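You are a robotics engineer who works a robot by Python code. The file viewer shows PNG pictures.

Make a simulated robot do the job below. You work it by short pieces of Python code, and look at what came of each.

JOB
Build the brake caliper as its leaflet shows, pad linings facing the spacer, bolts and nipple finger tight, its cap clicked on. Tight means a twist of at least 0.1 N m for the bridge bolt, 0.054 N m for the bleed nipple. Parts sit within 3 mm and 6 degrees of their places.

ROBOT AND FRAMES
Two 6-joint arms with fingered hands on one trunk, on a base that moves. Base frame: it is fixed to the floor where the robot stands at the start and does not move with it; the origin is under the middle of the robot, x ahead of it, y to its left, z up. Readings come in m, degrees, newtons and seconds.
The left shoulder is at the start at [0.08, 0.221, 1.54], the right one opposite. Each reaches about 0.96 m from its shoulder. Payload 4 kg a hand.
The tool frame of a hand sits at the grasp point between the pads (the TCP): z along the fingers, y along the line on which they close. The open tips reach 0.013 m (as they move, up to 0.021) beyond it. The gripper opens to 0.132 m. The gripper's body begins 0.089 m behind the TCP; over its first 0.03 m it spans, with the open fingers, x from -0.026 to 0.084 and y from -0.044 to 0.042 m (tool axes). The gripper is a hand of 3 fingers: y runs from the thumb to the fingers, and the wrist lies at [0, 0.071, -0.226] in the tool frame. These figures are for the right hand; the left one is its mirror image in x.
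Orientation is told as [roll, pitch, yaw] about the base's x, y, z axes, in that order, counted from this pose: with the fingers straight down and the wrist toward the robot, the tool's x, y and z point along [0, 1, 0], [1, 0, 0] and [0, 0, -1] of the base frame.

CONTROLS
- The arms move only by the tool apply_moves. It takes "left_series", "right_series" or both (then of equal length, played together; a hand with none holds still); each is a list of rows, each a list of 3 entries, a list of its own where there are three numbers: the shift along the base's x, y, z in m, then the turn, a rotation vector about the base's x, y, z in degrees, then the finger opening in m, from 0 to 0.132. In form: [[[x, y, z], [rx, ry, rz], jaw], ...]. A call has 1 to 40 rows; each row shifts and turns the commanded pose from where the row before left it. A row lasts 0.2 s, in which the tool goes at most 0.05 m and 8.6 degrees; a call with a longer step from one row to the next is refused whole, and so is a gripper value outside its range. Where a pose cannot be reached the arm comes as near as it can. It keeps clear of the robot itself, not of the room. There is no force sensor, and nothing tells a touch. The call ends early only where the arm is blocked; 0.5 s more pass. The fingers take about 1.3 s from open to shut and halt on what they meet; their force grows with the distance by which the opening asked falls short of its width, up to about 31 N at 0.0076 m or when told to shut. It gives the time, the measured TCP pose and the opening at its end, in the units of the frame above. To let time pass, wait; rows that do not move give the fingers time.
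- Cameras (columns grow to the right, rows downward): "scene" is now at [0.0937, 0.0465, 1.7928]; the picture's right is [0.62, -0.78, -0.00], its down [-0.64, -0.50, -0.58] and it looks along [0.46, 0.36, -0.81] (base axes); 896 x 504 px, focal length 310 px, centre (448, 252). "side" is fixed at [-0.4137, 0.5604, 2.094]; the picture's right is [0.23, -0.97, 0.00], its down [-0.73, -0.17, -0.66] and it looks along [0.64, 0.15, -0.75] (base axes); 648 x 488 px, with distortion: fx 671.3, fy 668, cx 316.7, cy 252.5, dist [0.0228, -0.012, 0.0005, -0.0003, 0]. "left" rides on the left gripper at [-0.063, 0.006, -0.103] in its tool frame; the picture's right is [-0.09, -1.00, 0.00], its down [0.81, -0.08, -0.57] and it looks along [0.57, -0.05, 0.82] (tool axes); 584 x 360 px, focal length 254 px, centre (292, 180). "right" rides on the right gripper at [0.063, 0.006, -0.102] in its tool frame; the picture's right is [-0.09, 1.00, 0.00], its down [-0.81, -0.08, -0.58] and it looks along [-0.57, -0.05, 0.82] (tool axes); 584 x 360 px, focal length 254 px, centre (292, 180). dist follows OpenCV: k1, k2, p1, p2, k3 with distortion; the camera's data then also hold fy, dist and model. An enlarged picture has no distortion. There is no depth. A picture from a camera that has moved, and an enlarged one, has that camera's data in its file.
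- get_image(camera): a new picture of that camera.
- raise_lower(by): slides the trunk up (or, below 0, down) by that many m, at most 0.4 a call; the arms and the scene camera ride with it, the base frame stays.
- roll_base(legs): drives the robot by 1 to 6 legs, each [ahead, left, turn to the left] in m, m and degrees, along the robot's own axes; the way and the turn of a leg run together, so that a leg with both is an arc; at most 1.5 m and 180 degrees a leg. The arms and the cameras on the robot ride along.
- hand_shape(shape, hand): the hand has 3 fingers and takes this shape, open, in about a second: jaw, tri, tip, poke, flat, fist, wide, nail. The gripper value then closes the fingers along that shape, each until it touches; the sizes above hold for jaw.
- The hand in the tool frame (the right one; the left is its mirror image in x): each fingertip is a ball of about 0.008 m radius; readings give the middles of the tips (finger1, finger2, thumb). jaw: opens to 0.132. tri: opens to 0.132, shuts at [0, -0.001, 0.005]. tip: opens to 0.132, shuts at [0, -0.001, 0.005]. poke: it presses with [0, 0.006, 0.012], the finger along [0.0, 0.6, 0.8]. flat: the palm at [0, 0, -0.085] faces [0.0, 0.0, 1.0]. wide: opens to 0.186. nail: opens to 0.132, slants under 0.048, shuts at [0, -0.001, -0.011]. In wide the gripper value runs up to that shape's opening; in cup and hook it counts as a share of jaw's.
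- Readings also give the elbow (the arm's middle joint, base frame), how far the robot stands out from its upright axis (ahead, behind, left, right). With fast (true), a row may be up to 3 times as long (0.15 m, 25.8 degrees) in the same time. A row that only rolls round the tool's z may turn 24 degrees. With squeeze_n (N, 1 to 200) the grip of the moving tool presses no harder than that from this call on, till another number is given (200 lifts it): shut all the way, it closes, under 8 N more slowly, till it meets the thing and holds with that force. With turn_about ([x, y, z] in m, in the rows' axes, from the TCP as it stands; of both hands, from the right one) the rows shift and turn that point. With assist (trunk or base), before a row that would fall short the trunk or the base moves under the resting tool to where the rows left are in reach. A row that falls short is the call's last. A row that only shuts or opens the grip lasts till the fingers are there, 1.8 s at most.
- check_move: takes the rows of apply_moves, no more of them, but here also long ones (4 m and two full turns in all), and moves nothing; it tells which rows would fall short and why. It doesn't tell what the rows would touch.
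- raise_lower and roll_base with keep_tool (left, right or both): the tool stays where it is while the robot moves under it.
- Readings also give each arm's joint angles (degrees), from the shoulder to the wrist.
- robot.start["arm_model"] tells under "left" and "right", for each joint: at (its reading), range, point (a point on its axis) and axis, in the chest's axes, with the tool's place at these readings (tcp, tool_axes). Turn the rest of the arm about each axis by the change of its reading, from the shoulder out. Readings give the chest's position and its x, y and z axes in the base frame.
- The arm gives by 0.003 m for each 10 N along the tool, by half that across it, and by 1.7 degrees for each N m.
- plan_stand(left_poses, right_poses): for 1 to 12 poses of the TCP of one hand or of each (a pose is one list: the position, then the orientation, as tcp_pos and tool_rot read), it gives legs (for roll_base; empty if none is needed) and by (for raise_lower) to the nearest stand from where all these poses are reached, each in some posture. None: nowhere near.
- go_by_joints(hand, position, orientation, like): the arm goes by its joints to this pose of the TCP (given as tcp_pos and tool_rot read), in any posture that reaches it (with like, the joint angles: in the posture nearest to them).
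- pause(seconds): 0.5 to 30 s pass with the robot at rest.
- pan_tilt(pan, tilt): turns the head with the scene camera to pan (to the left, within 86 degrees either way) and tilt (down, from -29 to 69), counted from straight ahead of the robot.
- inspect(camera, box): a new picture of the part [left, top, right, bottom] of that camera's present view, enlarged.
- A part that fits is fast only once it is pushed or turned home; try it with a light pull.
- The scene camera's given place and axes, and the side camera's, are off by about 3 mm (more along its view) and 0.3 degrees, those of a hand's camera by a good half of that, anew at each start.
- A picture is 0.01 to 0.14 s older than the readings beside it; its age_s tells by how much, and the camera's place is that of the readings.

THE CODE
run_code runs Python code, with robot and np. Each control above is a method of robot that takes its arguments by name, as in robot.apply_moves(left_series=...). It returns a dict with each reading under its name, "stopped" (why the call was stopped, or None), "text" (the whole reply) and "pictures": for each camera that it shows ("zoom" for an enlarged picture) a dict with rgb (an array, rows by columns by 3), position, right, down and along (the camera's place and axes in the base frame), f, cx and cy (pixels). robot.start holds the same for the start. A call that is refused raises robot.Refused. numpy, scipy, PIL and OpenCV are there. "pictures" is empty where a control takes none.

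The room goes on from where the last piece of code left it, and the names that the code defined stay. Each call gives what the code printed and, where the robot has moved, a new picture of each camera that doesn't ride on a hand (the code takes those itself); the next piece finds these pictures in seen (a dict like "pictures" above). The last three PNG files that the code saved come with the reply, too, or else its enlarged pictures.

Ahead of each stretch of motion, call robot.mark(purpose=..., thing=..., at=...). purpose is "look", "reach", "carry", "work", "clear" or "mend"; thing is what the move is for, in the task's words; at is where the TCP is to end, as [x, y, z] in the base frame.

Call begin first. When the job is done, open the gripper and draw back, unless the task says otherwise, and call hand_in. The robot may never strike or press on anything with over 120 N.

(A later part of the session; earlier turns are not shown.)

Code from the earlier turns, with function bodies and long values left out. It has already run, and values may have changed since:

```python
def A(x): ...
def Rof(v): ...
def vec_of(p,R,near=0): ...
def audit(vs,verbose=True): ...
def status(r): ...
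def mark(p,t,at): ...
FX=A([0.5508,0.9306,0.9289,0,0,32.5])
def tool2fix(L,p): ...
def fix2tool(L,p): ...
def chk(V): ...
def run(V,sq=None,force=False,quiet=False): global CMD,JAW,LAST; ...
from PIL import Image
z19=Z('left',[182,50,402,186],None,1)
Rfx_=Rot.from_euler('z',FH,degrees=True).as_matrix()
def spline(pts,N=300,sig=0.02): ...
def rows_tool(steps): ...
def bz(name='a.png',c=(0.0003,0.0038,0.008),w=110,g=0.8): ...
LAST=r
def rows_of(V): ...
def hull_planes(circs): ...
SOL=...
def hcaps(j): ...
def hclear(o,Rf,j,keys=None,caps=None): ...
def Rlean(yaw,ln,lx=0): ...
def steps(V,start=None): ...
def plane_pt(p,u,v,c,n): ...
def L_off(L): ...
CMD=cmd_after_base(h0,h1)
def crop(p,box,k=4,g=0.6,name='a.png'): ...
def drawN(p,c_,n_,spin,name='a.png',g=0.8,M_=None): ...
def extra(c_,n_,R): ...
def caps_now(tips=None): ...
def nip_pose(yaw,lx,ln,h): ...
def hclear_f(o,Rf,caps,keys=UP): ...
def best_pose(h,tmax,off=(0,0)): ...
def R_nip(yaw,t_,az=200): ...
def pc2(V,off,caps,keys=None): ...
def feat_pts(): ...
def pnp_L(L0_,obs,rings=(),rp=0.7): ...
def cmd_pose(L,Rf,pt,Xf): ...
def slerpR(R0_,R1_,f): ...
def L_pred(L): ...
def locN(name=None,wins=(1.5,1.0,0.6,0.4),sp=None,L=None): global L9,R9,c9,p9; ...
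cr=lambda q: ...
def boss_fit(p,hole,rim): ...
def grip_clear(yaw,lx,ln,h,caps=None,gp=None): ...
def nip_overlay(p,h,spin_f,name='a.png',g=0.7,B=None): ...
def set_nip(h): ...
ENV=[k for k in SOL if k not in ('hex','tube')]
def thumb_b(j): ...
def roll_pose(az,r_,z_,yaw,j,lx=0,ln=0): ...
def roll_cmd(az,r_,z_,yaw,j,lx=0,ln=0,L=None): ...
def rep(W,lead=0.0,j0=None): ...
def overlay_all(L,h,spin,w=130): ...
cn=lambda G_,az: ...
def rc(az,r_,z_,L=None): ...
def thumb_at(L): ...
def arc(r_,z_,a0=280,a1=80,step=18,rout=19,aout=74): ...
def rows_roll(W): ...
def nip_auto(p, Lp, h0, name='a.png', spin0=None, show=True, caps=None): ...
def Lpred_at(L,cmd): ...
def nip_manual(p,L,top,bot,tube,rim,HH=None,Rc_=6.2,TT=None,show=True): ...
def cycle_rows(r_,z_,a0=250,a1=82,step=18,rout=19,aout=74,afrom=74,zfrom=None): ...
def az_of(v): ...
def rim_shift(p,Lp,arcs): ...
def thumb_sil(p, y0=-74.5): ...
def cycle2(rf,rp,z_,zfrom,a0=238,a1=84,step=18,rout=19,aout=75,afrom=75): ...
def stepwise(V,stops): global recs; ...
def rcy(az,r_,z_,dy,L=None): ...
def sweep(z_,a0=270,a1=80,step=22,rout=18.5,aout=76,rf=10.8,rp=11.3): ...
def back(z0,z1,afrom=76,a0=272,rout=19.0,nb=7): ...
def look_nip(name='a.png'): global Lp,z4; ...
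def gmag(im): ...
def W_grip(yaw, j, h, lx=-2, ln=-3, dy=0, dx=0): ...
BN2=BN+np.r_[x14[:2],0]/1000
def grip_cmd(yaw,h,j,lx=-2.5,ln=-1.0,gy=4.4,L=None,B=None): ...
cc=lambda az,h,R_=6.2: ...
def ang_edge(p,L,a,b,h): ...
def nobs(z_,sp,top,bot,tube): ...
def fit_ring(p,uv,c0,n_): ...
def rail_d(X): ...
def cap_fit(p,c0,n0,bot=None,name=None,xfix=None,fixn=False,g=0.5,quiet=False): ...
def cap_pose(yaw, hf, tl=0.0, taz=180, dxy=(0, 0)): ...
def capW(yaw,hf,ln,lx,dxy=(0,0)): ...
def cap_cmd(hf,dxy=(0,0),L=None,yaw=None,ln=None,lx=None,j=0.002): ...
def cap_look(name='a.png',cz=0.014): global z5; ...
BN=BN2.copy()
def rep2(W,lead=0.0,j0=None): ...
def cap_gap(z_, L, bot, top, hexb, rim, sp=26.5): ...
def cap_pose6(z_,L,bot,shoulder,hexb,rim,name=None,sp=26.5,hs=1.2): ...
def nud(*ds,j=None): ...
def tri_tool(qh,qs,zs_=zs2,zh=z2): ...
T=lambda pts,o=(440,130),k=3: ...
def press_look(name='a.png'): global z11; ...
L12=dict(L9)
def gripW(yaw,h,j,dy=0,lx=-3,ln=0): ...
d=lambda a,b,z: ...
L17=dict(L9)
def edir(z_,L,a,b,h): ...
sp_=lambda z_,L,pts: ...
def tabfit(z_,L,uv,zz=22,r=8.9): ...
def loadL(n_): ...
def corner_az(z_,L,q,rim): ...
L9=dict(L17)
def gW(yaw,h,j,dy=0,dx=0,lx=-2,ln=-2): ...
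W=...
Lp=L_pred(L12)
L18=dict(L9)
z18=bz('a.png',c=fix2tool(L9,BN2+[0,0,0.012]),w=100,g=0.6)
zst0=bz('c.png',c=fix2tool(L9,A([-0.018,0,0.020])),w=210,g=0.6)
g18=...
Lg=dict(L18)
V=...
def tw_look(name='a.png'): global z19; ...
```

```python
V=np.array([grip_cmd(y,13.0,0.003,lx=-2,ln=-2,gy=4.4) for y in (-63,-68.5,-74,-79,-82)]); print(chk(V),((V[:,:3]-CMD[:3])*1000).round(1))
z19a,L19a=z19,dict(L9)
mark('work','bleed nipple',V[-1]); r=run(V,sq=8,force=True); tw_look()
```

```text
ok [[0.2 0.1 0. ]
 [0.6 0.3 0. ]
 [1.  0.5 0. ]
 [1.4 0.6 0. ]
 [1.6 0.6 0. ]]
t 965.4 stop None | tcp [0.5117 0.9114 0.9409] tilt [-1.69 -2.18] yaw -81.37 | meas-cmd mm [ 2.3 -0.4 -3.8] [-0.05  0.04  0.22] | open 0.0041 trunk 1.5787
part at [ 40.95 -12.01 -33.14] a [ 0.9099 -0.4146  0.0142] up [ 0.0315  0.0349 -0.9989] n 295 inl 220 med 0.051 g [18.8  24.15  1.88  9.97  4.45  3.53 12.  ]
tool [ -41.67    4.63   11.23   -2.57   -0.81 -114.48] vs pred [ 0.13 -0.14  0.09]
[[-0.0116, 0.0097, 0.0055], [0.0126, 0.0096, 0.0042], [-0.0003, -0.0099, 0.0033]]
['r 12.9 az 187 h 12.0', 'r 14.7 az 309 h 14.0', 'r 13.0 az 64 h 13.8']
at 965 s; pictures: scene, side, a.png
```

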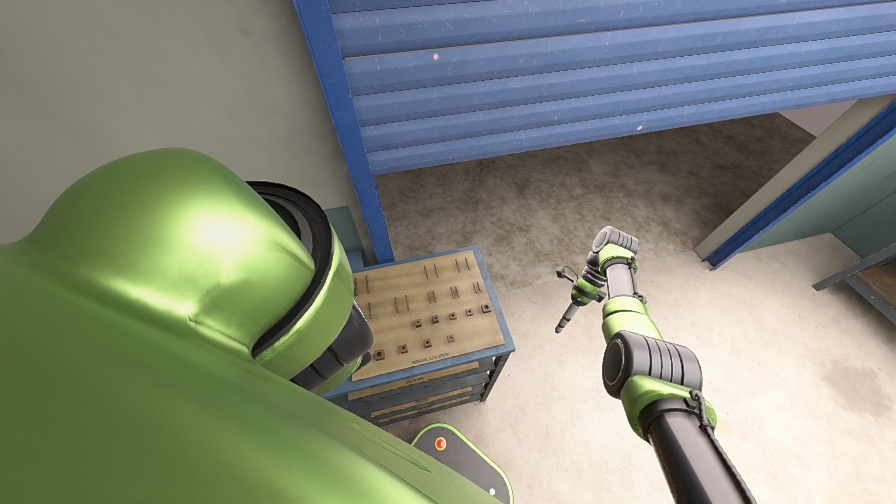

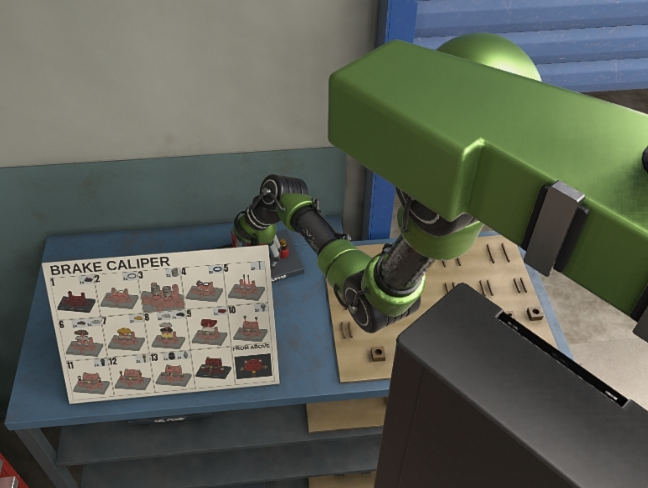

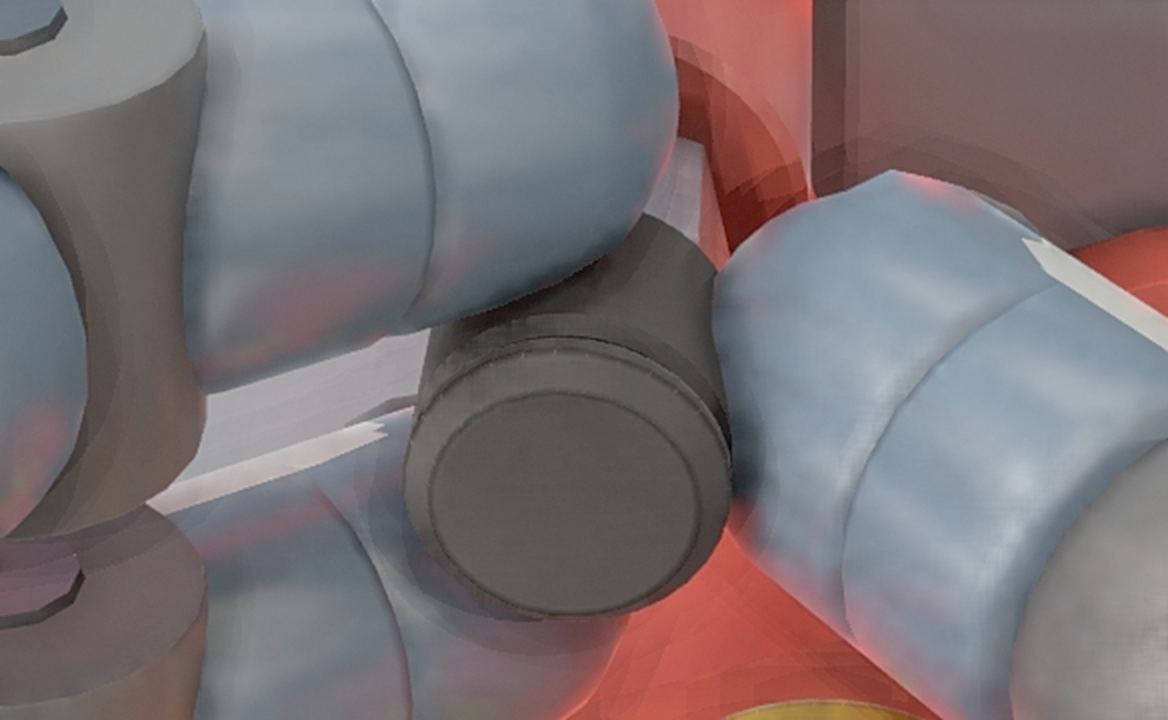

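```python
print('before',corner_az(z19a,L19a,(729,184),[(673,55),(720,82),(760,122),(785,175)]),'after',corner_az(z19,L9,(703,143),[(678,56),(725,83),(765,123),(790,175)]))
crop(z19a,(600,20,840,300),k=2.4,g=0.6,name='a.png'); crop(z19,(600,20,840,300),k=2.4,g=0.6,name='b.png')
Image.fromarray(np.hstack([np.array(Image.open('a.png')),np.array(Image.open('b.png'))])).save('a.png')
```

```text
before (array([-0.05, -0.29]), 23.4, 6.48) after (array([-0.08, -0.22]), 23.6, 6.37)
at 965 s; pictures: b.png, a.png
```

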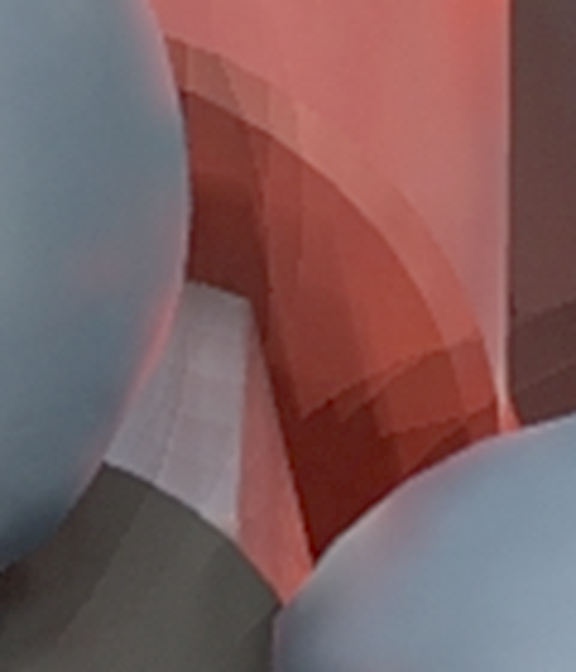

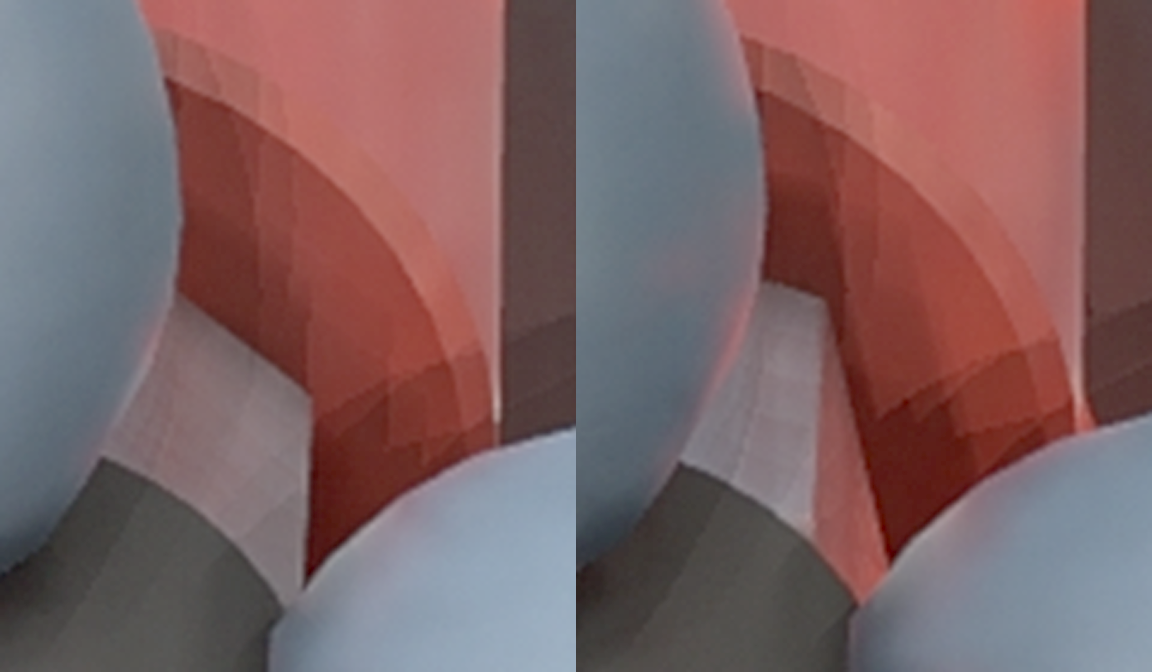

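```python
Lg=dict(L9); Lg['p']=L9['p']-A([-0.08,-0.22,0])/1000
V0=np.array([np.r_[CMD,0.014]]); V=np.array([grip_cmd(y,12.6,j,lx=-2,ln=-2,gy=4.2) for y,j in ((-77,0.014),(-69,0.014),(-62,0.013),(-59.5,0.010))]); V2=np.array([grip_cmd(-59.5,12.6,0.0,lx=-2,ln=-2,gy=4.2)])
print(rep2([gW(y,12.6,j) for y,j in ((-77,14),(-69,14),(-62,13),(-59.5,10))],0,j0=14),chk(np.vstack([V0,V,V2])))
mark('work','bleed nipple',V2[-1]); r=run(np.vstack([V0,V]),sq=8,force=True,quiet=True); r=run(V2,sq=12,force=True); tw_look(); z19a,L19a=z19,dict(L9)
```

```text
4.4f2-bod/1.3f1 2.5f2-bod/1.3f1 1.0f2-bod/0.9f1 0.5f2-bod/-0.0f1 ok
t 968.5 stop None | tcp [0.5089 0.9091 0.9399] tilt [-0.66 -3.19] yaw -59.15 | meas-cmd mm [ 1.1 -1.8 -4.3] [-0.09 -0.34 -0.01] | open 0.0034 trunk 1.5787
part at [ 45.77   2.51 -32.33] a [ 0.9987 -0.0348  0.0369] up [ 0.0381  0.0335 -0.9987] n 204 inl 145 med 0.069 g [18.8  24.15  1.88  9.97  4.45  3.53 12.  ]
tool [-44.33   3.01  11.08  -2.    -2.12 -91.96] vs pred [-0.79 -1.91  0.34]
[[-0.0122, 0.006, 0.0047], [0.0118, 0.0089, 0.0054], [0.0002, -0.012, 0.0043]]
['r 13.5 az 200 h 12.4', 'r 14.0 az 323 h 12.7', 'r 13.0 az 88 h 12.7']
at 968 s; pictures: scene, side, a.png
```

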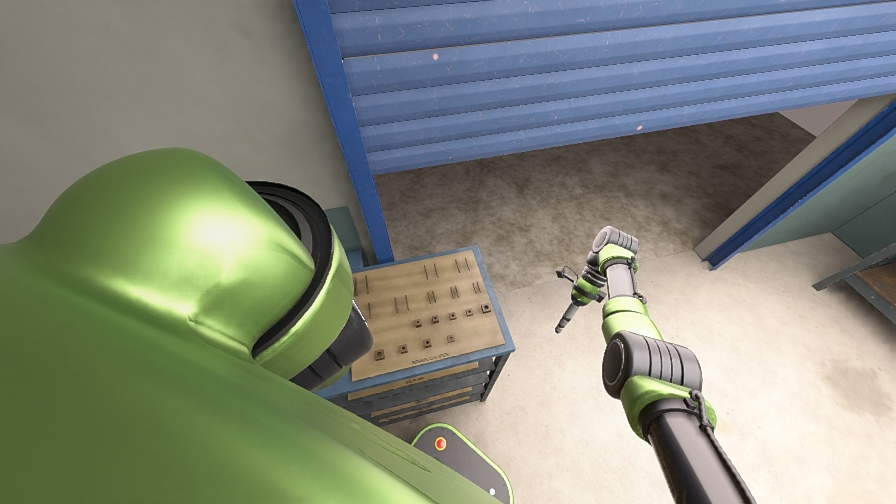

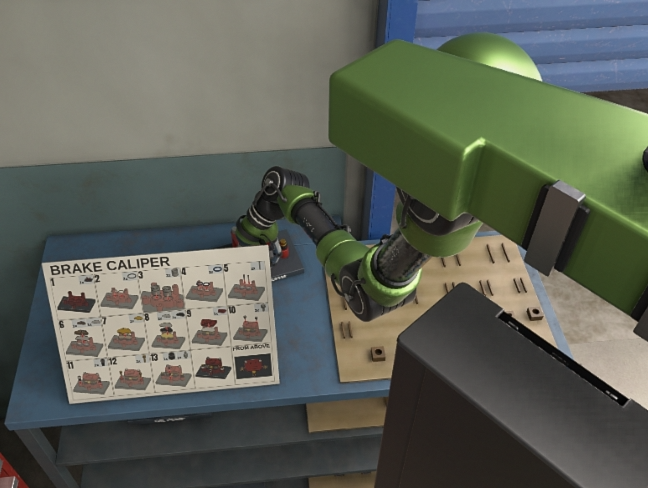

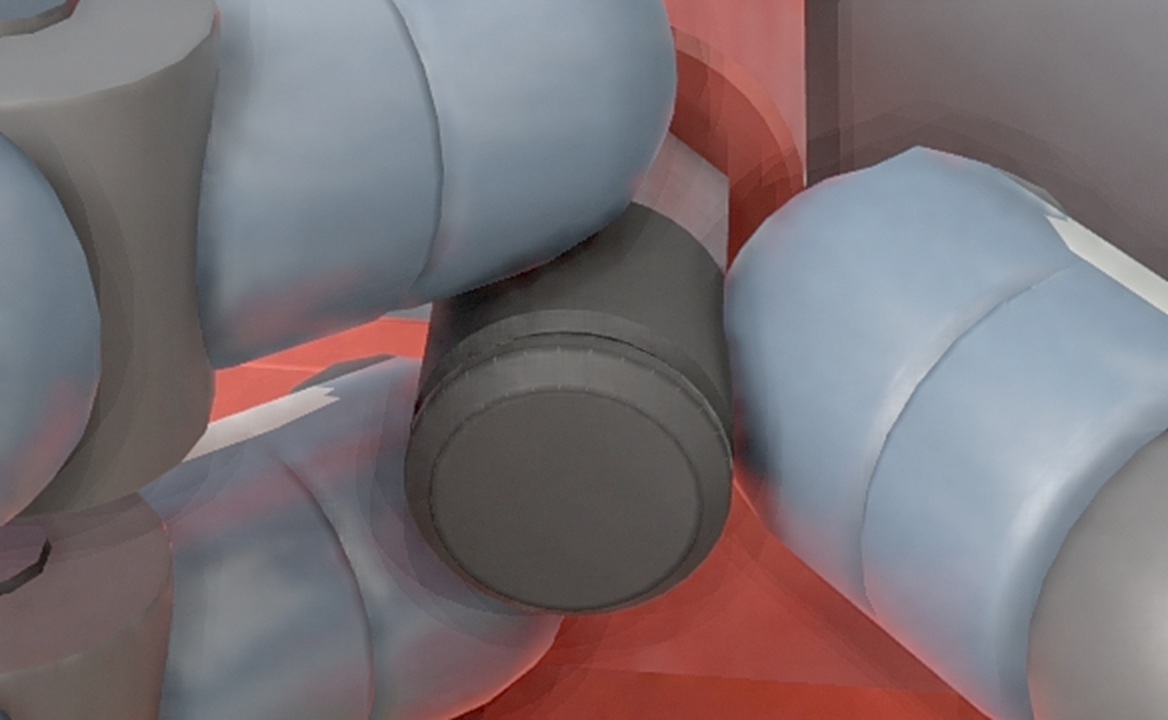

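```python
V=np.array([grip_cmd(-82,12.6,0.0,lx=-2,ln=-2,gy=4.2)]); rows=rows_of(V); print(rows)
mark('work','bleed nipple',V[-1]); r=robot.apply_moves(left_series=rows,squeeze_n=12,fast=True); LAST=r; CMD=V[-1][:6].copy(); JAW=0.0; status(r); tw_look()
```

```text
[[[0.0016, 0.0006, 0.0], [-0.0, 0.0, -22.5], 0.0]]
t 969.3 stop None | tcp [0.511  0.9128 0.9402] tilt [-1.46 -2.35] yaw -81.17 | meas-cmd mm [ 1.7  1.3 -4. ] [0.16 0.06 0.48] | open 0.0 trunk 1.5792
part at [ 40.43 -10.8  -33.63] a [ 0.9117 -0.4104  0.0201] up [ 0.0353  0.0296 -0.9989] n 293 inl 221 med 0.052 g [18.8  24.15  1.88  9.97  4.45  3.53 12.  ]
tool [ -40.52    5.41   10.5    -2.38   -1.15 -114.21] vs pred [ 1.36  0.82 -0.25]
[[-0.0116, 0.0, 0.002], [0.0123, 0.0035, 0.0039], [-0.0003, -0.0082, 0.0031]]
['r 11.2 az 133 h 14.3', 'r 13.6 az 339 h 13.4', 'r 12.5 az 61 h 13.4']
at 969 s; pictures: scene, side, a.png
```

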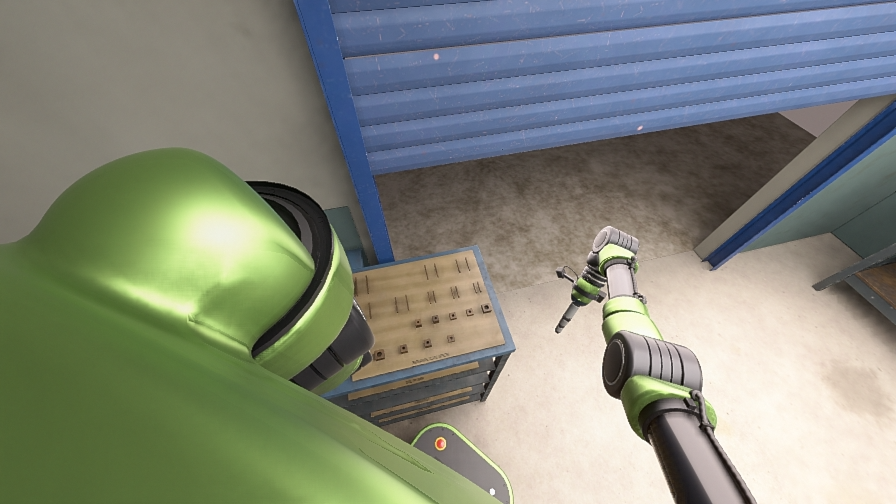

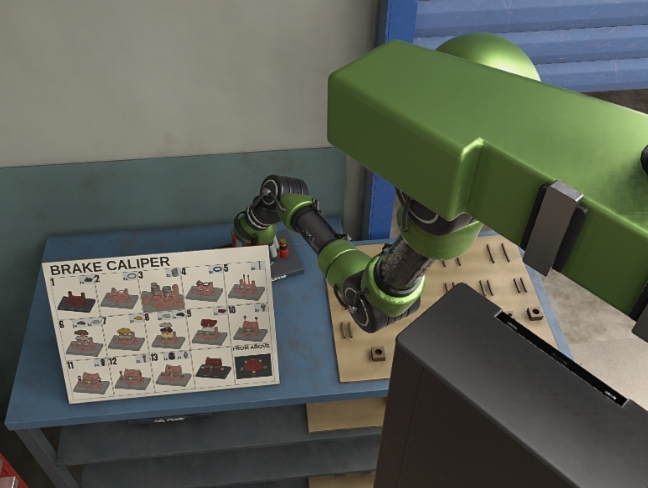

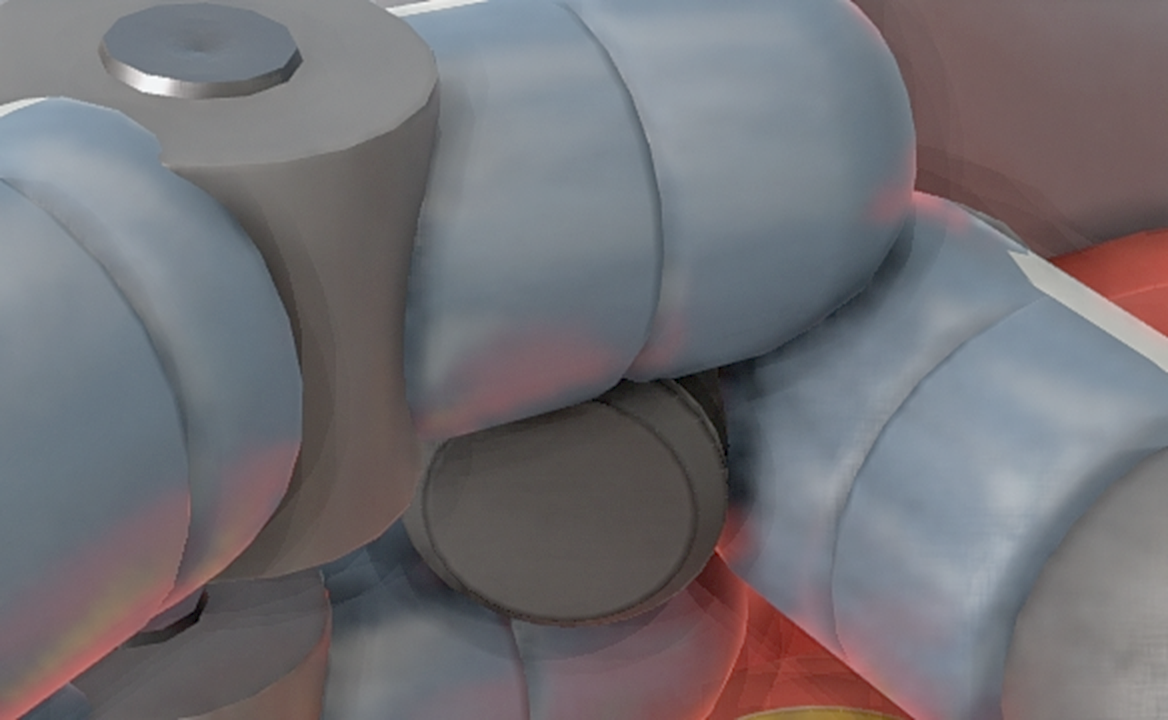

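```python
V=rows_tool([(-1.2,0,0,0.0),(-1.8,0,0,0.008),(-1.8,0,0,0.017),(-1.5,0,0,0.018)]); print(chk(V))
mark('clear','bleed nipple',V[-1]); r=run(V,sq=12,force=True); tw_look(); L20=dict(L9); z20=z19; zst1=bz('b.png',c=fix2tool(L9,A([-0.018,0,0.020])),w=210,g=0.6)
```

```text
ok
t 971.2 stop None | tcp [0.5101 0.9108 0.94  ] tilt [-1.86 -2.41] yaw -81.26 | meas-cmd mm [ 2.2 -0.4 -4.2] [-0.24  0.01  0.39] | open 0.0185 trunk 1.5788
part at [ 42.49 -12.69 -34.33] a [ 0.911  -0.4121  0.0173] up [ 0.0351  0.0357 -0.9987] n 284 inl 213 med 0.047 g [18.8  24.15  1.88  9.97  4.45  3.53 12.  ]
tool [ -43.24    4.4     9.88   -2.69   -0.99 -114.32] vs pred [ 0.   -0.81 -0.81]
[[-0.0123, 0.017, 0.004], [0.0117, 0.0182, 0.0061], [0.0002, -0.018, 0.0045]]
['r 19.8 az 204 h 12.3', 'r 19.5 az 280 h 11.1', 'r 20.2 az 67 h 11.0']
at 971 s; pictures: scene, side, a.png, b.png
```

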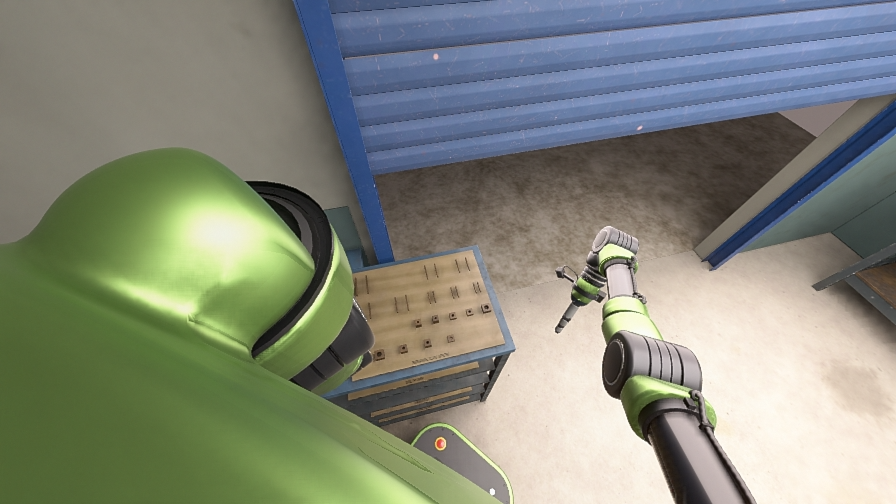

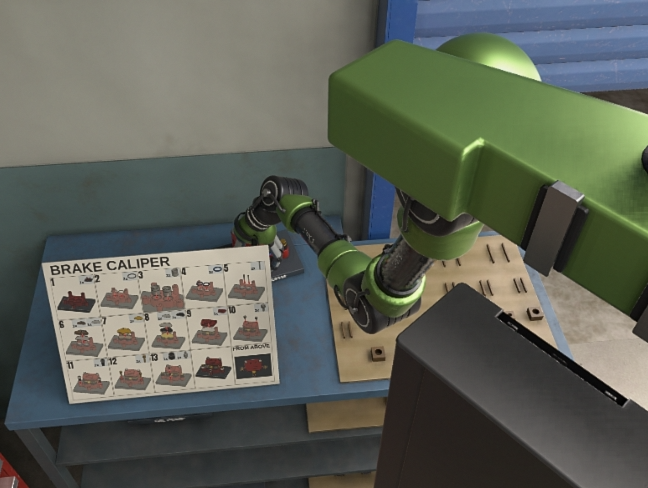

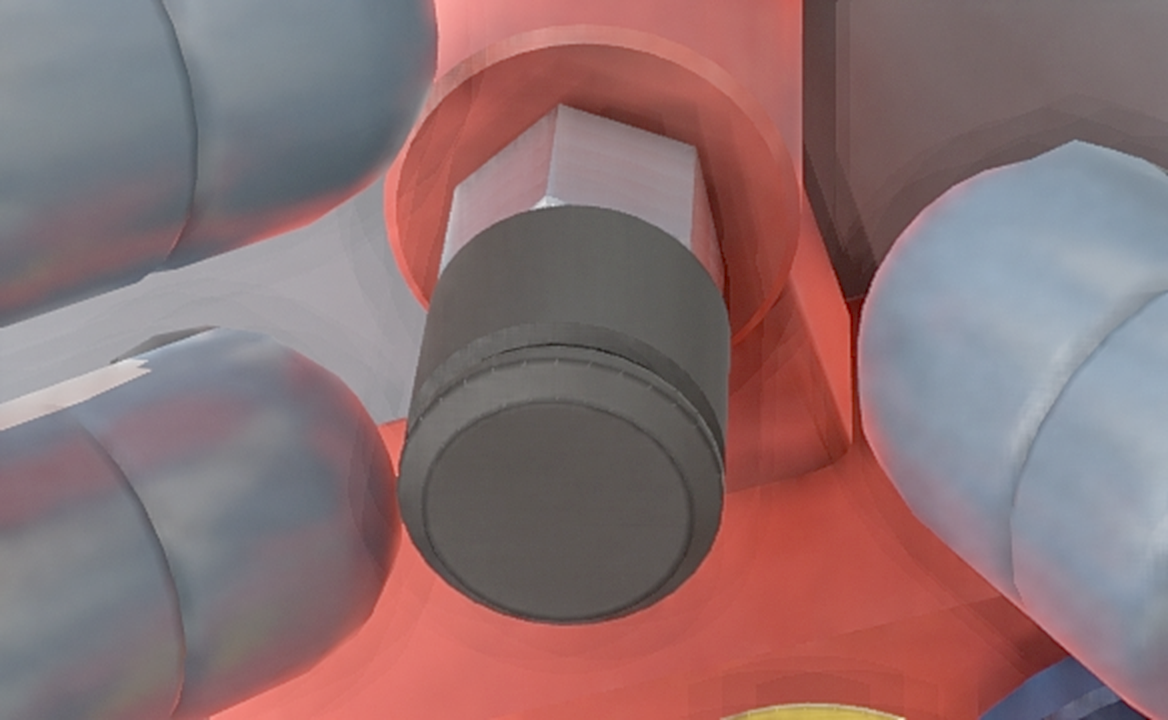

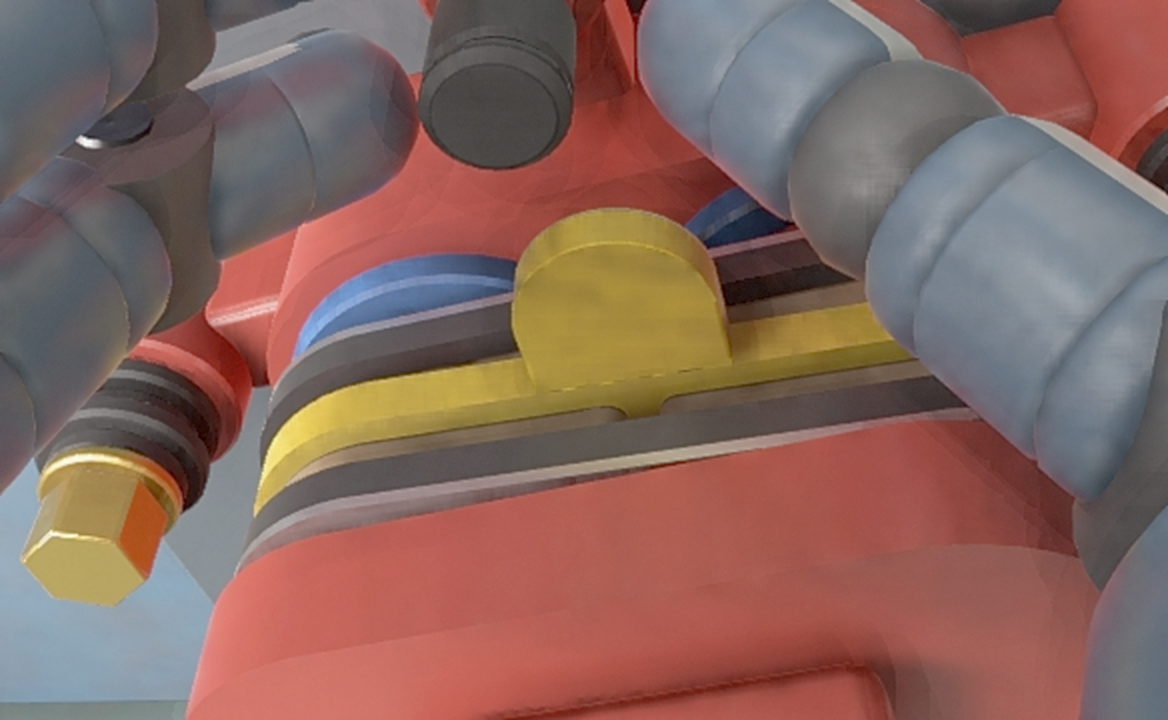

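```python
print('spin',sp_(z20,L20,[(455,188),(560,103),(696,148)]))
g20=cap_gap(z20,L20,[(432,300),(450,260),(487,228),(535,208),(580,205),(630,217),(680,247),(712,285),(728,330)],[(423,500),(445,447),(495,412),(555,402),(615,413),(665,450),(692,512),(655,585),(560,618),(480,595),(437,548)],{150:(560,103),90:(696,148),210:(455,188)},[(397,205),(420,135),(470,78),(530,50),(590,43),(650,56),(720,97),(767,155),(785,225)])
print('tab',tabfit(zst1,L20,[(515,300),(535,268),(575,248),(620,241),(670,250),(705,275),(720,305)]),tabfit(zst1,L20,[(520,250),(550,222),(610,208),(665,218),(700,242)],17.7))
print('tab before',tabfit(zst0,L18,[(536,310),(555,278),(590,262),(630,257),(680,266),(715,290),(731,325)]))
for nm,z_,L,e in (('before',zst0,L18,dict(spacer=((330,369),(880,414),22),padB=((330,405),(880,448),26),shim=((330,436),(880,490),31),padA=((400,271),(850,295),7.5),bridge=((330,466),(860,494),33))),('now',zst1,L20,dict(spacer=((380,414),(900,335),22),shim=((330,501),(950,402),31),padA=((400,317),(790,231),7.5),bridge=((330,536),(880,422),33)))):
    print(nm,{k:edir(z_,L,*v) for k,v in e.items()})
```

```text
spin [23.1, 21.6, 22.7]
off [-0.05 -0.3 ] foot h 9.78 top h 22.69 spin 22.2 rms 0.10
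tab (array([-23.9,   4.8]), 0.09) (array([-24.1,   4.4]), 0.11)
tab before (array([-24.4,   4.5]), 0.1)
before {'spacer': (87.0, 52.03, [[-17.5, -23.8], [-14.8, 28.2]]), 'padB': (87.3, 50.87, [[-17.0, -23.0], [-14.6, 27.8]]), 'shim': (85.5, 49.24, [[-18.5, -21.8], [-14.6, 27.3]]), 'padA': (89.3, 46.01, [[-17.1, -19.7], [-16.5, 26.3]]), 'bridge': (89.5, 46.69, [[-16.8, -21.5], [-16.4, 25.2]])}
now {'spacer': (85.4, 47.43, [[-18.7, -19.8], [-14.9, 27.5]]), 'shim': (86.9, 53.64, [[-18.4, -23.4], [-15.5, 30.2]]), 'padA': (89.3, 40.03, [[-17.2, -20.2], [-16.8, 19.8]]), 'bridge': (90.9, 48.54, [[-16.2, -24.0], [-17.0, 24.5]])}
at 971 s; pictures: none, as the robot has not moved
```

```python
def tW(a,b,z,yaw,j,lx=-2,ln=-5):
    d_=A([a,b])-BN[:2]*1000; return (np.degrees(np.arctan2(d_[1],d_[0]))%360,np.hypot(*d_),z,yaw,j,lx,ln)
SOL['tab']=(hull_planes([(-24,4.6,8.9),(-14,3.9,8.9)]),17.7,22)
def clr(w,skip=(('t','tab'),),j=None):
    o,Rf=roll_pose(*w); cl=hclear_f(o,Rf,hcaps(w[4] if j is None else j),ENV+['cap']); cl={k:v for k,v in cl.items() if k not in skip}; k=min(cl,key=cl.get); return '%.1f%s-%s'%(cl[k],k[0],k[1][:3])
for a in (-30,-32):
  for y in (-64,-70,-76,-82):
    print(a,y,[ '%d/%d: '%(j,ln)+clr(tW(a,20,19,y,j,ln=ln))+' '+clr(tW(a,15,19,y,j,ln=ln),skip=(('t','tab'),('td','tab'))) for j in (30,60) for ln in (-3,-8)])
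```

```text
-30 -64 ['30/-3: -2.6f2-sta -1.4f2-sta', '30/-8: -2.4f2-sta -1.2f2-sta', '60/-3: 2.7td-bri 2.5td-bri', '60/-8: 3.9t-sta 3.9t-cap']
-30 -70 ['30/-3: 1.5td-sta 0.9tm-bri', '30/-8: 2.7f2-sta 2.3td-sta', '60/-3: 1.9td-bri 1.5tm-bri', '60/-8: 3.3td-bri 3.1td-bri']
-30 -76 ['30/-3: 0.4td-sta -0.6tm-bri', '30/-8: 1.7td-sta 1.2td-sta', '60/-3: 1.0tm-bri 0.3tm-bri', '60/-8: 2.5td-bri 2.3td-bri']
-30 -82 ['30/-3: -0.8tm-bri -2.4tm-bri', '30/-8: 0.6td-sta -0.2tm-bri', '60/-3: -0.1tm-bri -0.8tm-bri', '60/-8: 1.6td-bri 1.3tm-bri']
-32 -64 ['30/-3: -0.6f2-sta 0.5f2-sta', '30/-8: -0.4f2-sta 0.7f2-sta', '60/-3: 4.7td-bri 2.6t-cap', '60/-8: 5.9t-sta 2.6t-cap']
-32 -70 ['30/-3: 3.5td-sta 2.6t-cap', '30/-8: 4.7f2-sta 2.6t-cap', '60/-3: 3.9td-bri 2.6t-cap', '60/-8: 5.3td-bri 2.6t-cap']
-32 -76 ['30/-3: 2.4td-sta 1.3tm-bri', '30/-8: 3.7td-sta 2.7t-cap', '60/-3: 3.0tm-bri 2.3tm-bri', '60/-8: 4.5td-bri 2.7t-cap']
-32 -82 ['30/-3: 1.1tm-bri -0.5tm-bri', '30/-8: 2.6td-sta 1.8tm-bri', '60/-3: 1.8tm-bri 1.1tm-bri', '60/-8: 3.6td-bri 2.7t-cap']
at 971 s; pictures: none, as the robot has not moved
```

```python
L9=dict(L20)
W=[tW(-36,22.5,8.5,-80.5,24,ln=-3),tW(-34.5,25.5,14.5,-77.5,33,ln=-4.3),tW(-32.3,25.5,18.3,-74,42,ln=-5.5),tW(-31,23.5,19,-72,46,ln=-6)]
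print(rep2(W,0,j0=18),'|',rep2(W,-1,j0=18),'|',rep2(W,0.6,j0=18))
V=np.array([roll_cmd(*w) for w in W]); print(((V[:,:3]-CMD[:3])*1000).round(1),steps(V),audit(V),chk(V))
```

```text
5.4t-bod/4.9f2 5.6t-tab/10.6f2 4.3t-tab/11.4t 2.0t-tab/10.3t | 4.7t-tab/2.4f2 2.9t-tab/6.1t 1.0t-tab/7.0t 0.4t-tab/8.4t | 4.6t-bod/7.3f2 6.2td-sta/13.0f2 5.2td-sta/12.6t 2.0t-tab/10.3t
[[-1.  -0.2  3.3]
 [ 0.5 -1.1  9.4]
 [ 4.9 -4.  13.4]
 [ 8.6 -6.6 14.1]] (np.float64(0.0066), np.float64(3.7)) {'joint': (30.726, 0), 'elbow': (78.217, 0), 'leaf': (0.031, 0), 'camleaf': (0.063, 2), 'post': (0.158, 3), 'wall': (0.145, 3)} ok
at 971 s; pictures: scene, side
```

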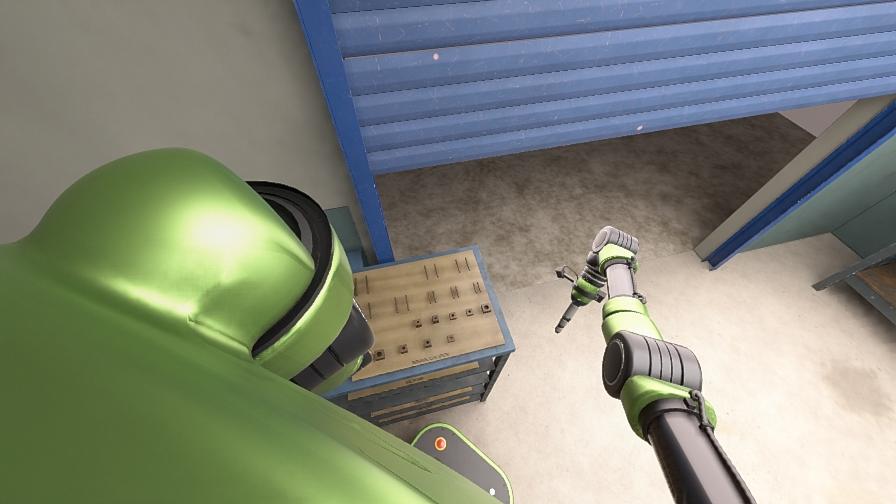

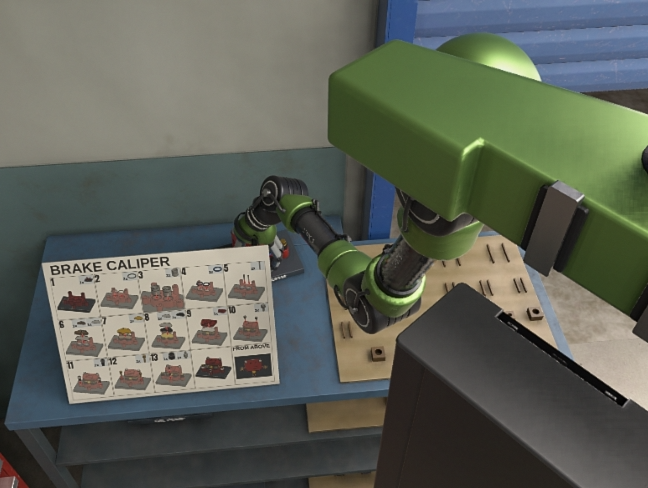

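```python
W2=[tW(-31,21,19,-72,46,ln=-6),tW(-31,18.2,19,-72,46,ln=-6)]; V=np.array([roll_cmd(*w) for w in W+W2]); print(chk(V))
def st_look(name='a.png'):
    global zst
    locN(L=L_pred(L9),wins=(1.5,1.0,0.6,0.4)); zst=bz(name,c=fix2tool(L9,A([-0.018,0,0.020])),w=210,g=0.6)
    print('thumb',(tool2fix(L9,A(LAST['left_fingertips'][2])+[0.0004,0.0013,0])*1000).round(1))
mark('mend','spacer',V[-1]); r=run(V,sq=200,force=True); st_look()
```

```text
ok
t 972.7 stop None | tcp [0.5222 0.8995 0.953 ] tilt [-0.05 -6.86] yaw -71.68 | meas-cmd mm [ 2.9 -0.6 -5.3] [-0.14 -0.42  0.25] | open 0.0457 trunk 1.5788
part at [ 38.02 -19.69 -17.36] a [ 0.9621 -0.2548  0.0974] up [ 0.1098  0.0348 -0.9933] n 335 inl 242 med 0.063 g [18.8  24.15  1.88  9.97  4.45  3.53 12.  ]
tool [ -39.81  -10.5    24.47   -3.53   -5.59 -104.66] vs pred [-0.26  0.63  0.47]
thumb [-31.7  18.8  19.9]
at 973 s; pictures: scene, side, a.png
```

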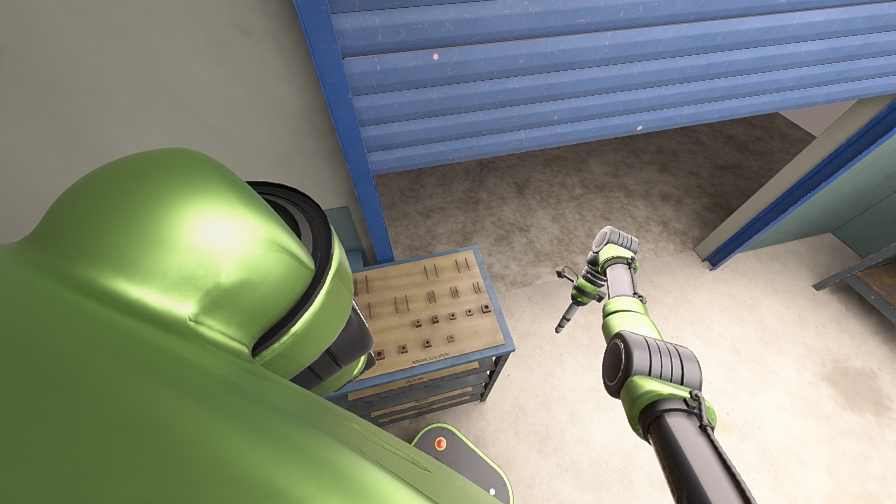

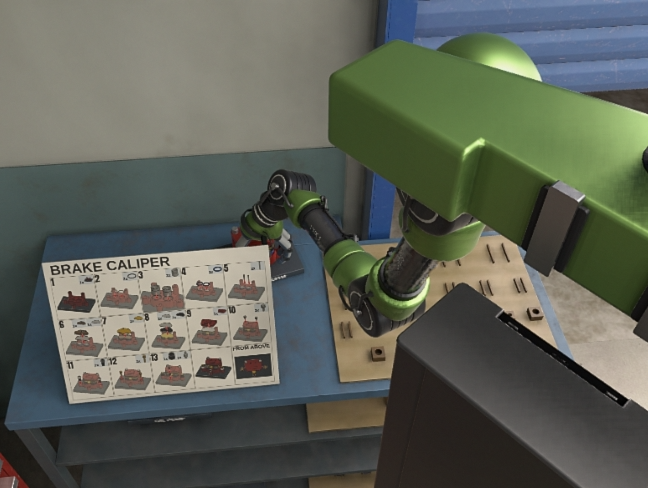

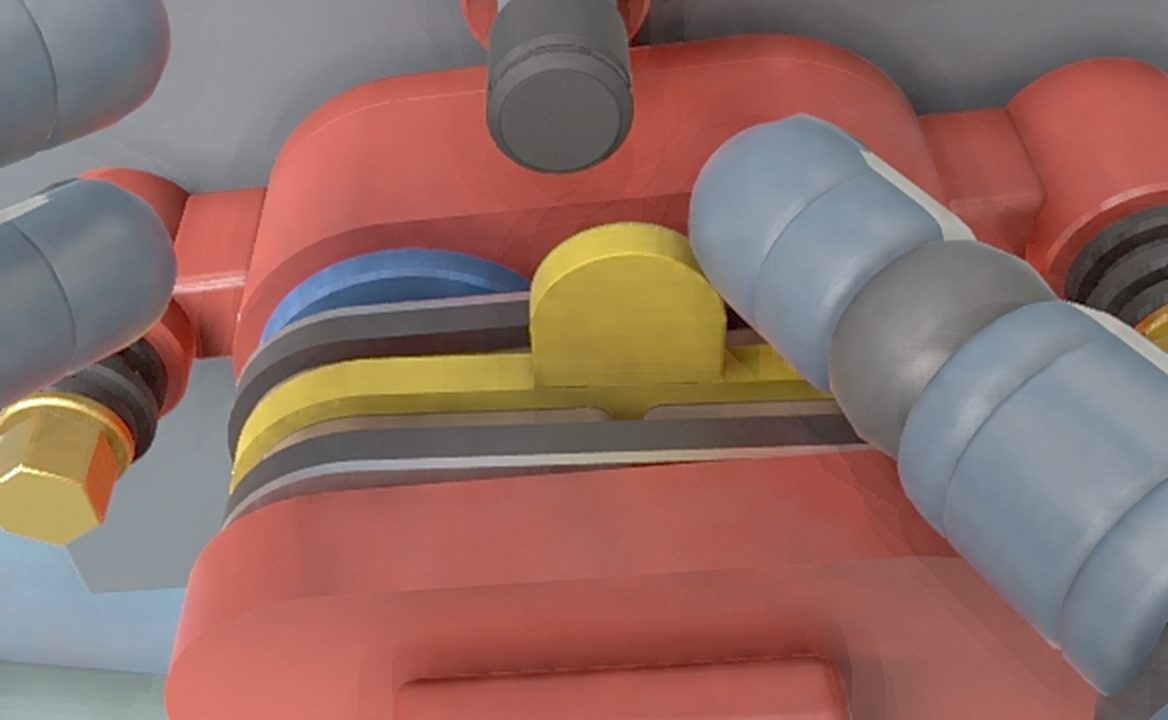

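```python
t_,e_=tabfit(zst,L9,[(531,320),(548,285),(585,262),(630,253),(675,259),(705,278),(724,310)]); print('tab',t_,e_,tabfit(zst,L9,[(540,265),(575,235),(630,223),(680,233)],17.7))
dpush=min(t_[1]-0.4,4.0)*0.8; print(dpush)
V=nud((0.25,-dpush/2,-0.2),(0.5,-dpush,-0.4)); print(clr(tW(-31.2,18.8-dpush,19.5,-72,46,ln=-6)),chk(V))
mark('mend','spacer',V[-1]); r=run(V,sq=200,force=True); st_look()
```

```text
tab [-23.8   4.3] 0.07 (array([-23.8,   4.3]), 0.06)
3.12
3.1td-bri ok
t 973.5 stop None | tcp [0.5243 0.8971 0.9534] tilt [-0.12 -6.67] yaw -71.78 | meas-cmd mm [ 2.9 -0.7 -4.5] [-0.21 -0.23  0.15] | open 0.0455 trunk 1.5797
part at [ 36.8  -22.74 -17.82] a [ 0.9625 -0.2538  0.0962] up [ 0.1085  0.035  -0.9935] n 320 inl 234 med 0.06 g [18.8  24.15  1.88  9.97  4.45  3.53 12.  ]
tool [ -39.37  -13.82   24.3    -3.52   -5.52 -104.6 ] vs pred [-0.07 -0.2   0.23]
thumb [-31.3  15.4  19.8]
at 974 s; pictures: scene, side, a.png
```

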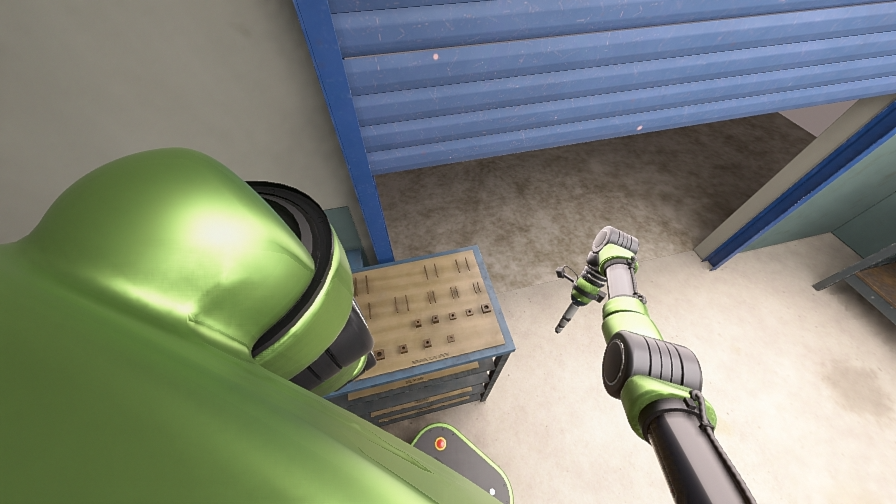

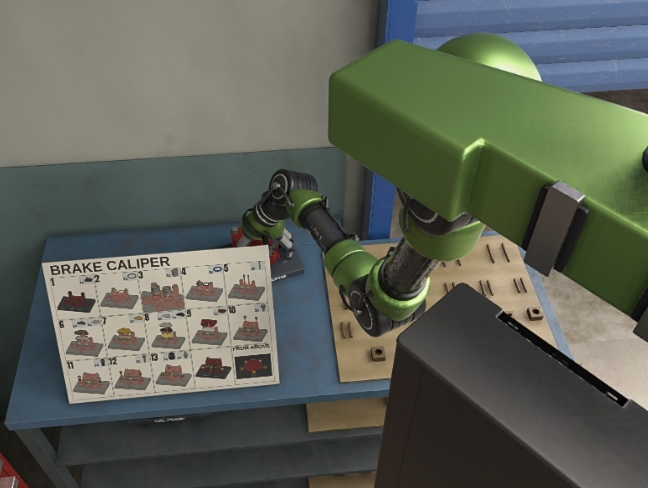

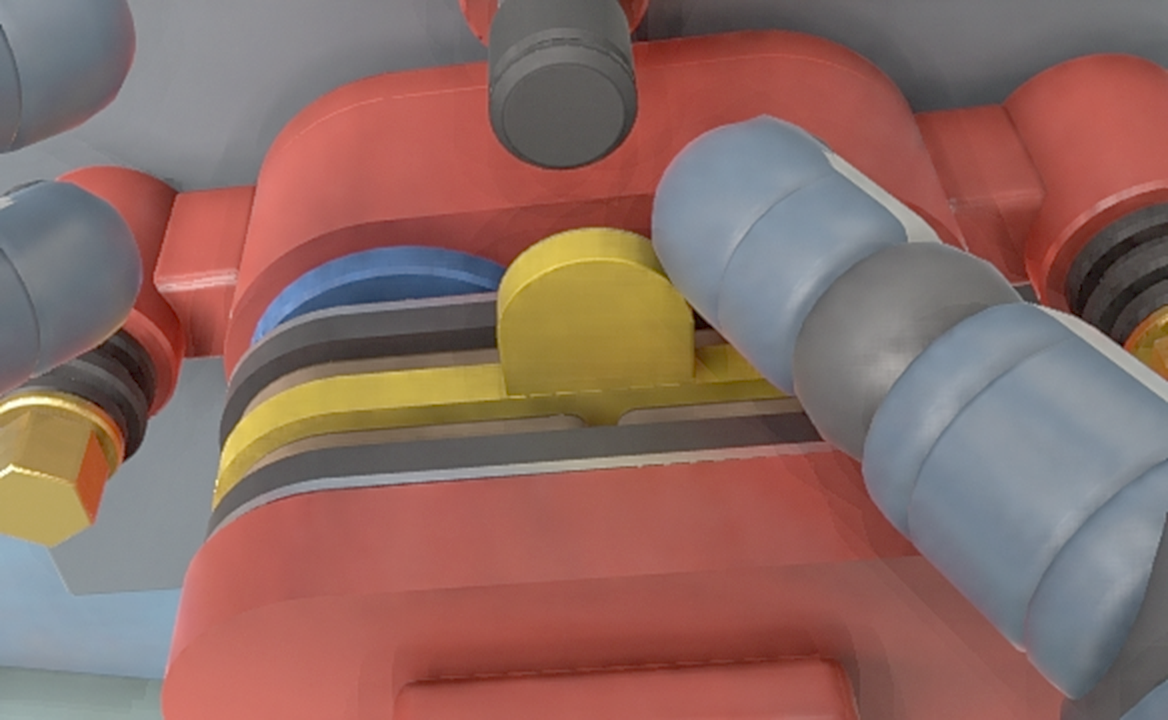

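```python
t_,e_=tabfit(zst,L9,[(498,325),(514,290),(550,267),(595,258),(640,264),(670,282),(690,312)]); print('tab',t_,e_,tabfit(zst,L9,[(506,272),(540,241),(595,228),(645,237)],17.7))
e=dict(spacer=((330,415),(780,385),22),shim=((330,477),(820,442),31),padA=((340,314),(495,298),7.5),bridge=((330,491),(820,451),33))
print({k:edir(zst,L9,*v) for k,v in e.items()})
for nm,q,zz in (('groove B',(601,420),25),): print(nm,(tool2fix(L9,plane_pt(zst,*q,fix2tool(L9,A([-0.0165,0,0])),L9['R'].T@A([1.,0,0])))*1000).round(1))
print('groove B before',(tool2fix(L18,plane_pt(zst0,620,424,fix2tool(L18,A([-0.0165,0,0])),L18['R'].T@A([1.,0,0])))*1000).round(1))
```

```text
tab [-23.2   1. ] 0.05 (array([-23.2,   1. ]), 0.05)
{'spacer': (88.5, 43.38, [[-15.5, -25.5], [-14.4, 17.9]]), 'shim': (89.3, 44.55, [[-16.3, -24.6], [-15.8, 20.0]]), 'padA': (90.5, 16.54, [[-16.1, -25.6], [-16.2, -9.0]]), 'bridge': (90.3, 43.95, [[-16.6, -24.3], [-16.8, 19.6]])}
groove B [-16.5   0.9  26.7]
groove B before [-16.5   3.7  26.3]
at 974 s; pictures: none, as the robot has not moved
```

```python
SOL['tab']=(hull_planes([(-23.2,1.0,8.9),(-14,0.8,8.9)]),17.7,22)
d=lambda a,b,z: CMD[:3]+Rfx_@A([a,b,z])/1000
Rg=Rlean(-62,0,0); end=A([0.510,0.775,1.050])
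pts=[CMD[:3],d(-2.5,3.5,2.5),d(-5,4,12),d(-11,-2,28),A([0.516,0.855,1.008]),A([0.513,0.82,1.03]),end]
P,t=spline(pts,N=400,sig=0.008); f=np.clip((t-0.012)/(t[-1]-0.012),0,1); f=0.5*f+0.5*f*f*(3-2*f)
Rs=[slerpR(Rof(CMD),Rg,x) for x in f]; Js=np.interp(t,[0,0.015,0.04,t[-1]],[0.046,0.05,0.062,0.132])
sl=np.interp(t,[0,0.01,0.04,t[-1]],[0.006,0.012,0.028,0.03]); s=np.r_[0,np.cumsum(np.diff(t)/sl[1:])]; n=int(np.ceil(s[-1]+1)); k=np.arange(n)+0.5; sp=np.minimum(1,np.minimum(k+0.3,n-k+0.3)/1.3); idx=np.interp(np.cumsum(sp)/sp.sum()*s[-1],s,np.arange(len(s))).round().astype(int)
V=np.array([np.r_[vec_of(P[i],Rs[i],-70),Js[i]] for i in idx]); a_=audit(V); print(len(V),steps(V),a_,chk(V))
for v in V:
    o=Rfx_.T@(v[:3]+L_off(L9)-FX[:3])*1000; Rf=Rfx_.T@Rof(v)@Rof(L9['cmd']).T@Rfx_@L9['R']; print(o.round(1),round(v[5],1),round(v[6],3),hclear(o,Rf,v[6]*1000,ENV),hclear(o,Rf,v[6]*1000-6,ENV),hclear(o,Rf,v[6]*1000,['cap']))
```

```text
9 (np.float64(0.0253), np.float64(2.34)) {'joint': (10.322, 8), 'elbow': (80.859, 0), 'leaf': (0.049, 0), 'camleaf': (0.039, 3), 'post': (0.087, 8), 'wall': (0.145, 0)} ok
[-41.  -11.9  26.7] -71.9 0.047 (1.1, 't', 'tab') (-0.9, 't', 'tab') (5.5, 't', 'cap')
[-44.  -10.3  34.7] -71.9 0.05 (6.8, 't', 'tab') (5.2, 't', 'tab') (10.7, 't', 'cap')
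[-48.8 -14.3  48. ] -71.2 0.056 (13.3, 't', 'bridge') (14.0, 't', 'bridge') (20.1, 't', 'cap')
[-57.4 -29.   61.7] -69.9 0.068 (23.5, 't', 'bridge') (24.2, 't', 'bridge') (30.7, 't', 'cap')
[-67.3 -47.2  74.7] -68.1 0.082 (38.2, 't', 'bridge') (38.7, 't', 'bridge') (44.0, 't', 'cap')
[-79.7 -63.7  87.6] -66.1 0.095 (56.4, 't', 'bridge') (56.8, 't', 'bridge') (60.4, 't', 'cap')
[-92.8 -81.   99.8] -64.2 0.109 (75.1, 't', 'bridge') (75.4, 't', 'bridge') (78.5, 't', 'cap')
[-106.4  -99.6  110. ] -62.7 0.123 (93.5, 't', 'bridge') (93.8, 't', 'bridge') (96.8, 't', 'cap')
[-115.  -111.2  116.4] -62.0 0.132 (99,) (99,) (99,)
at 974 s; pictures: scene, side
```

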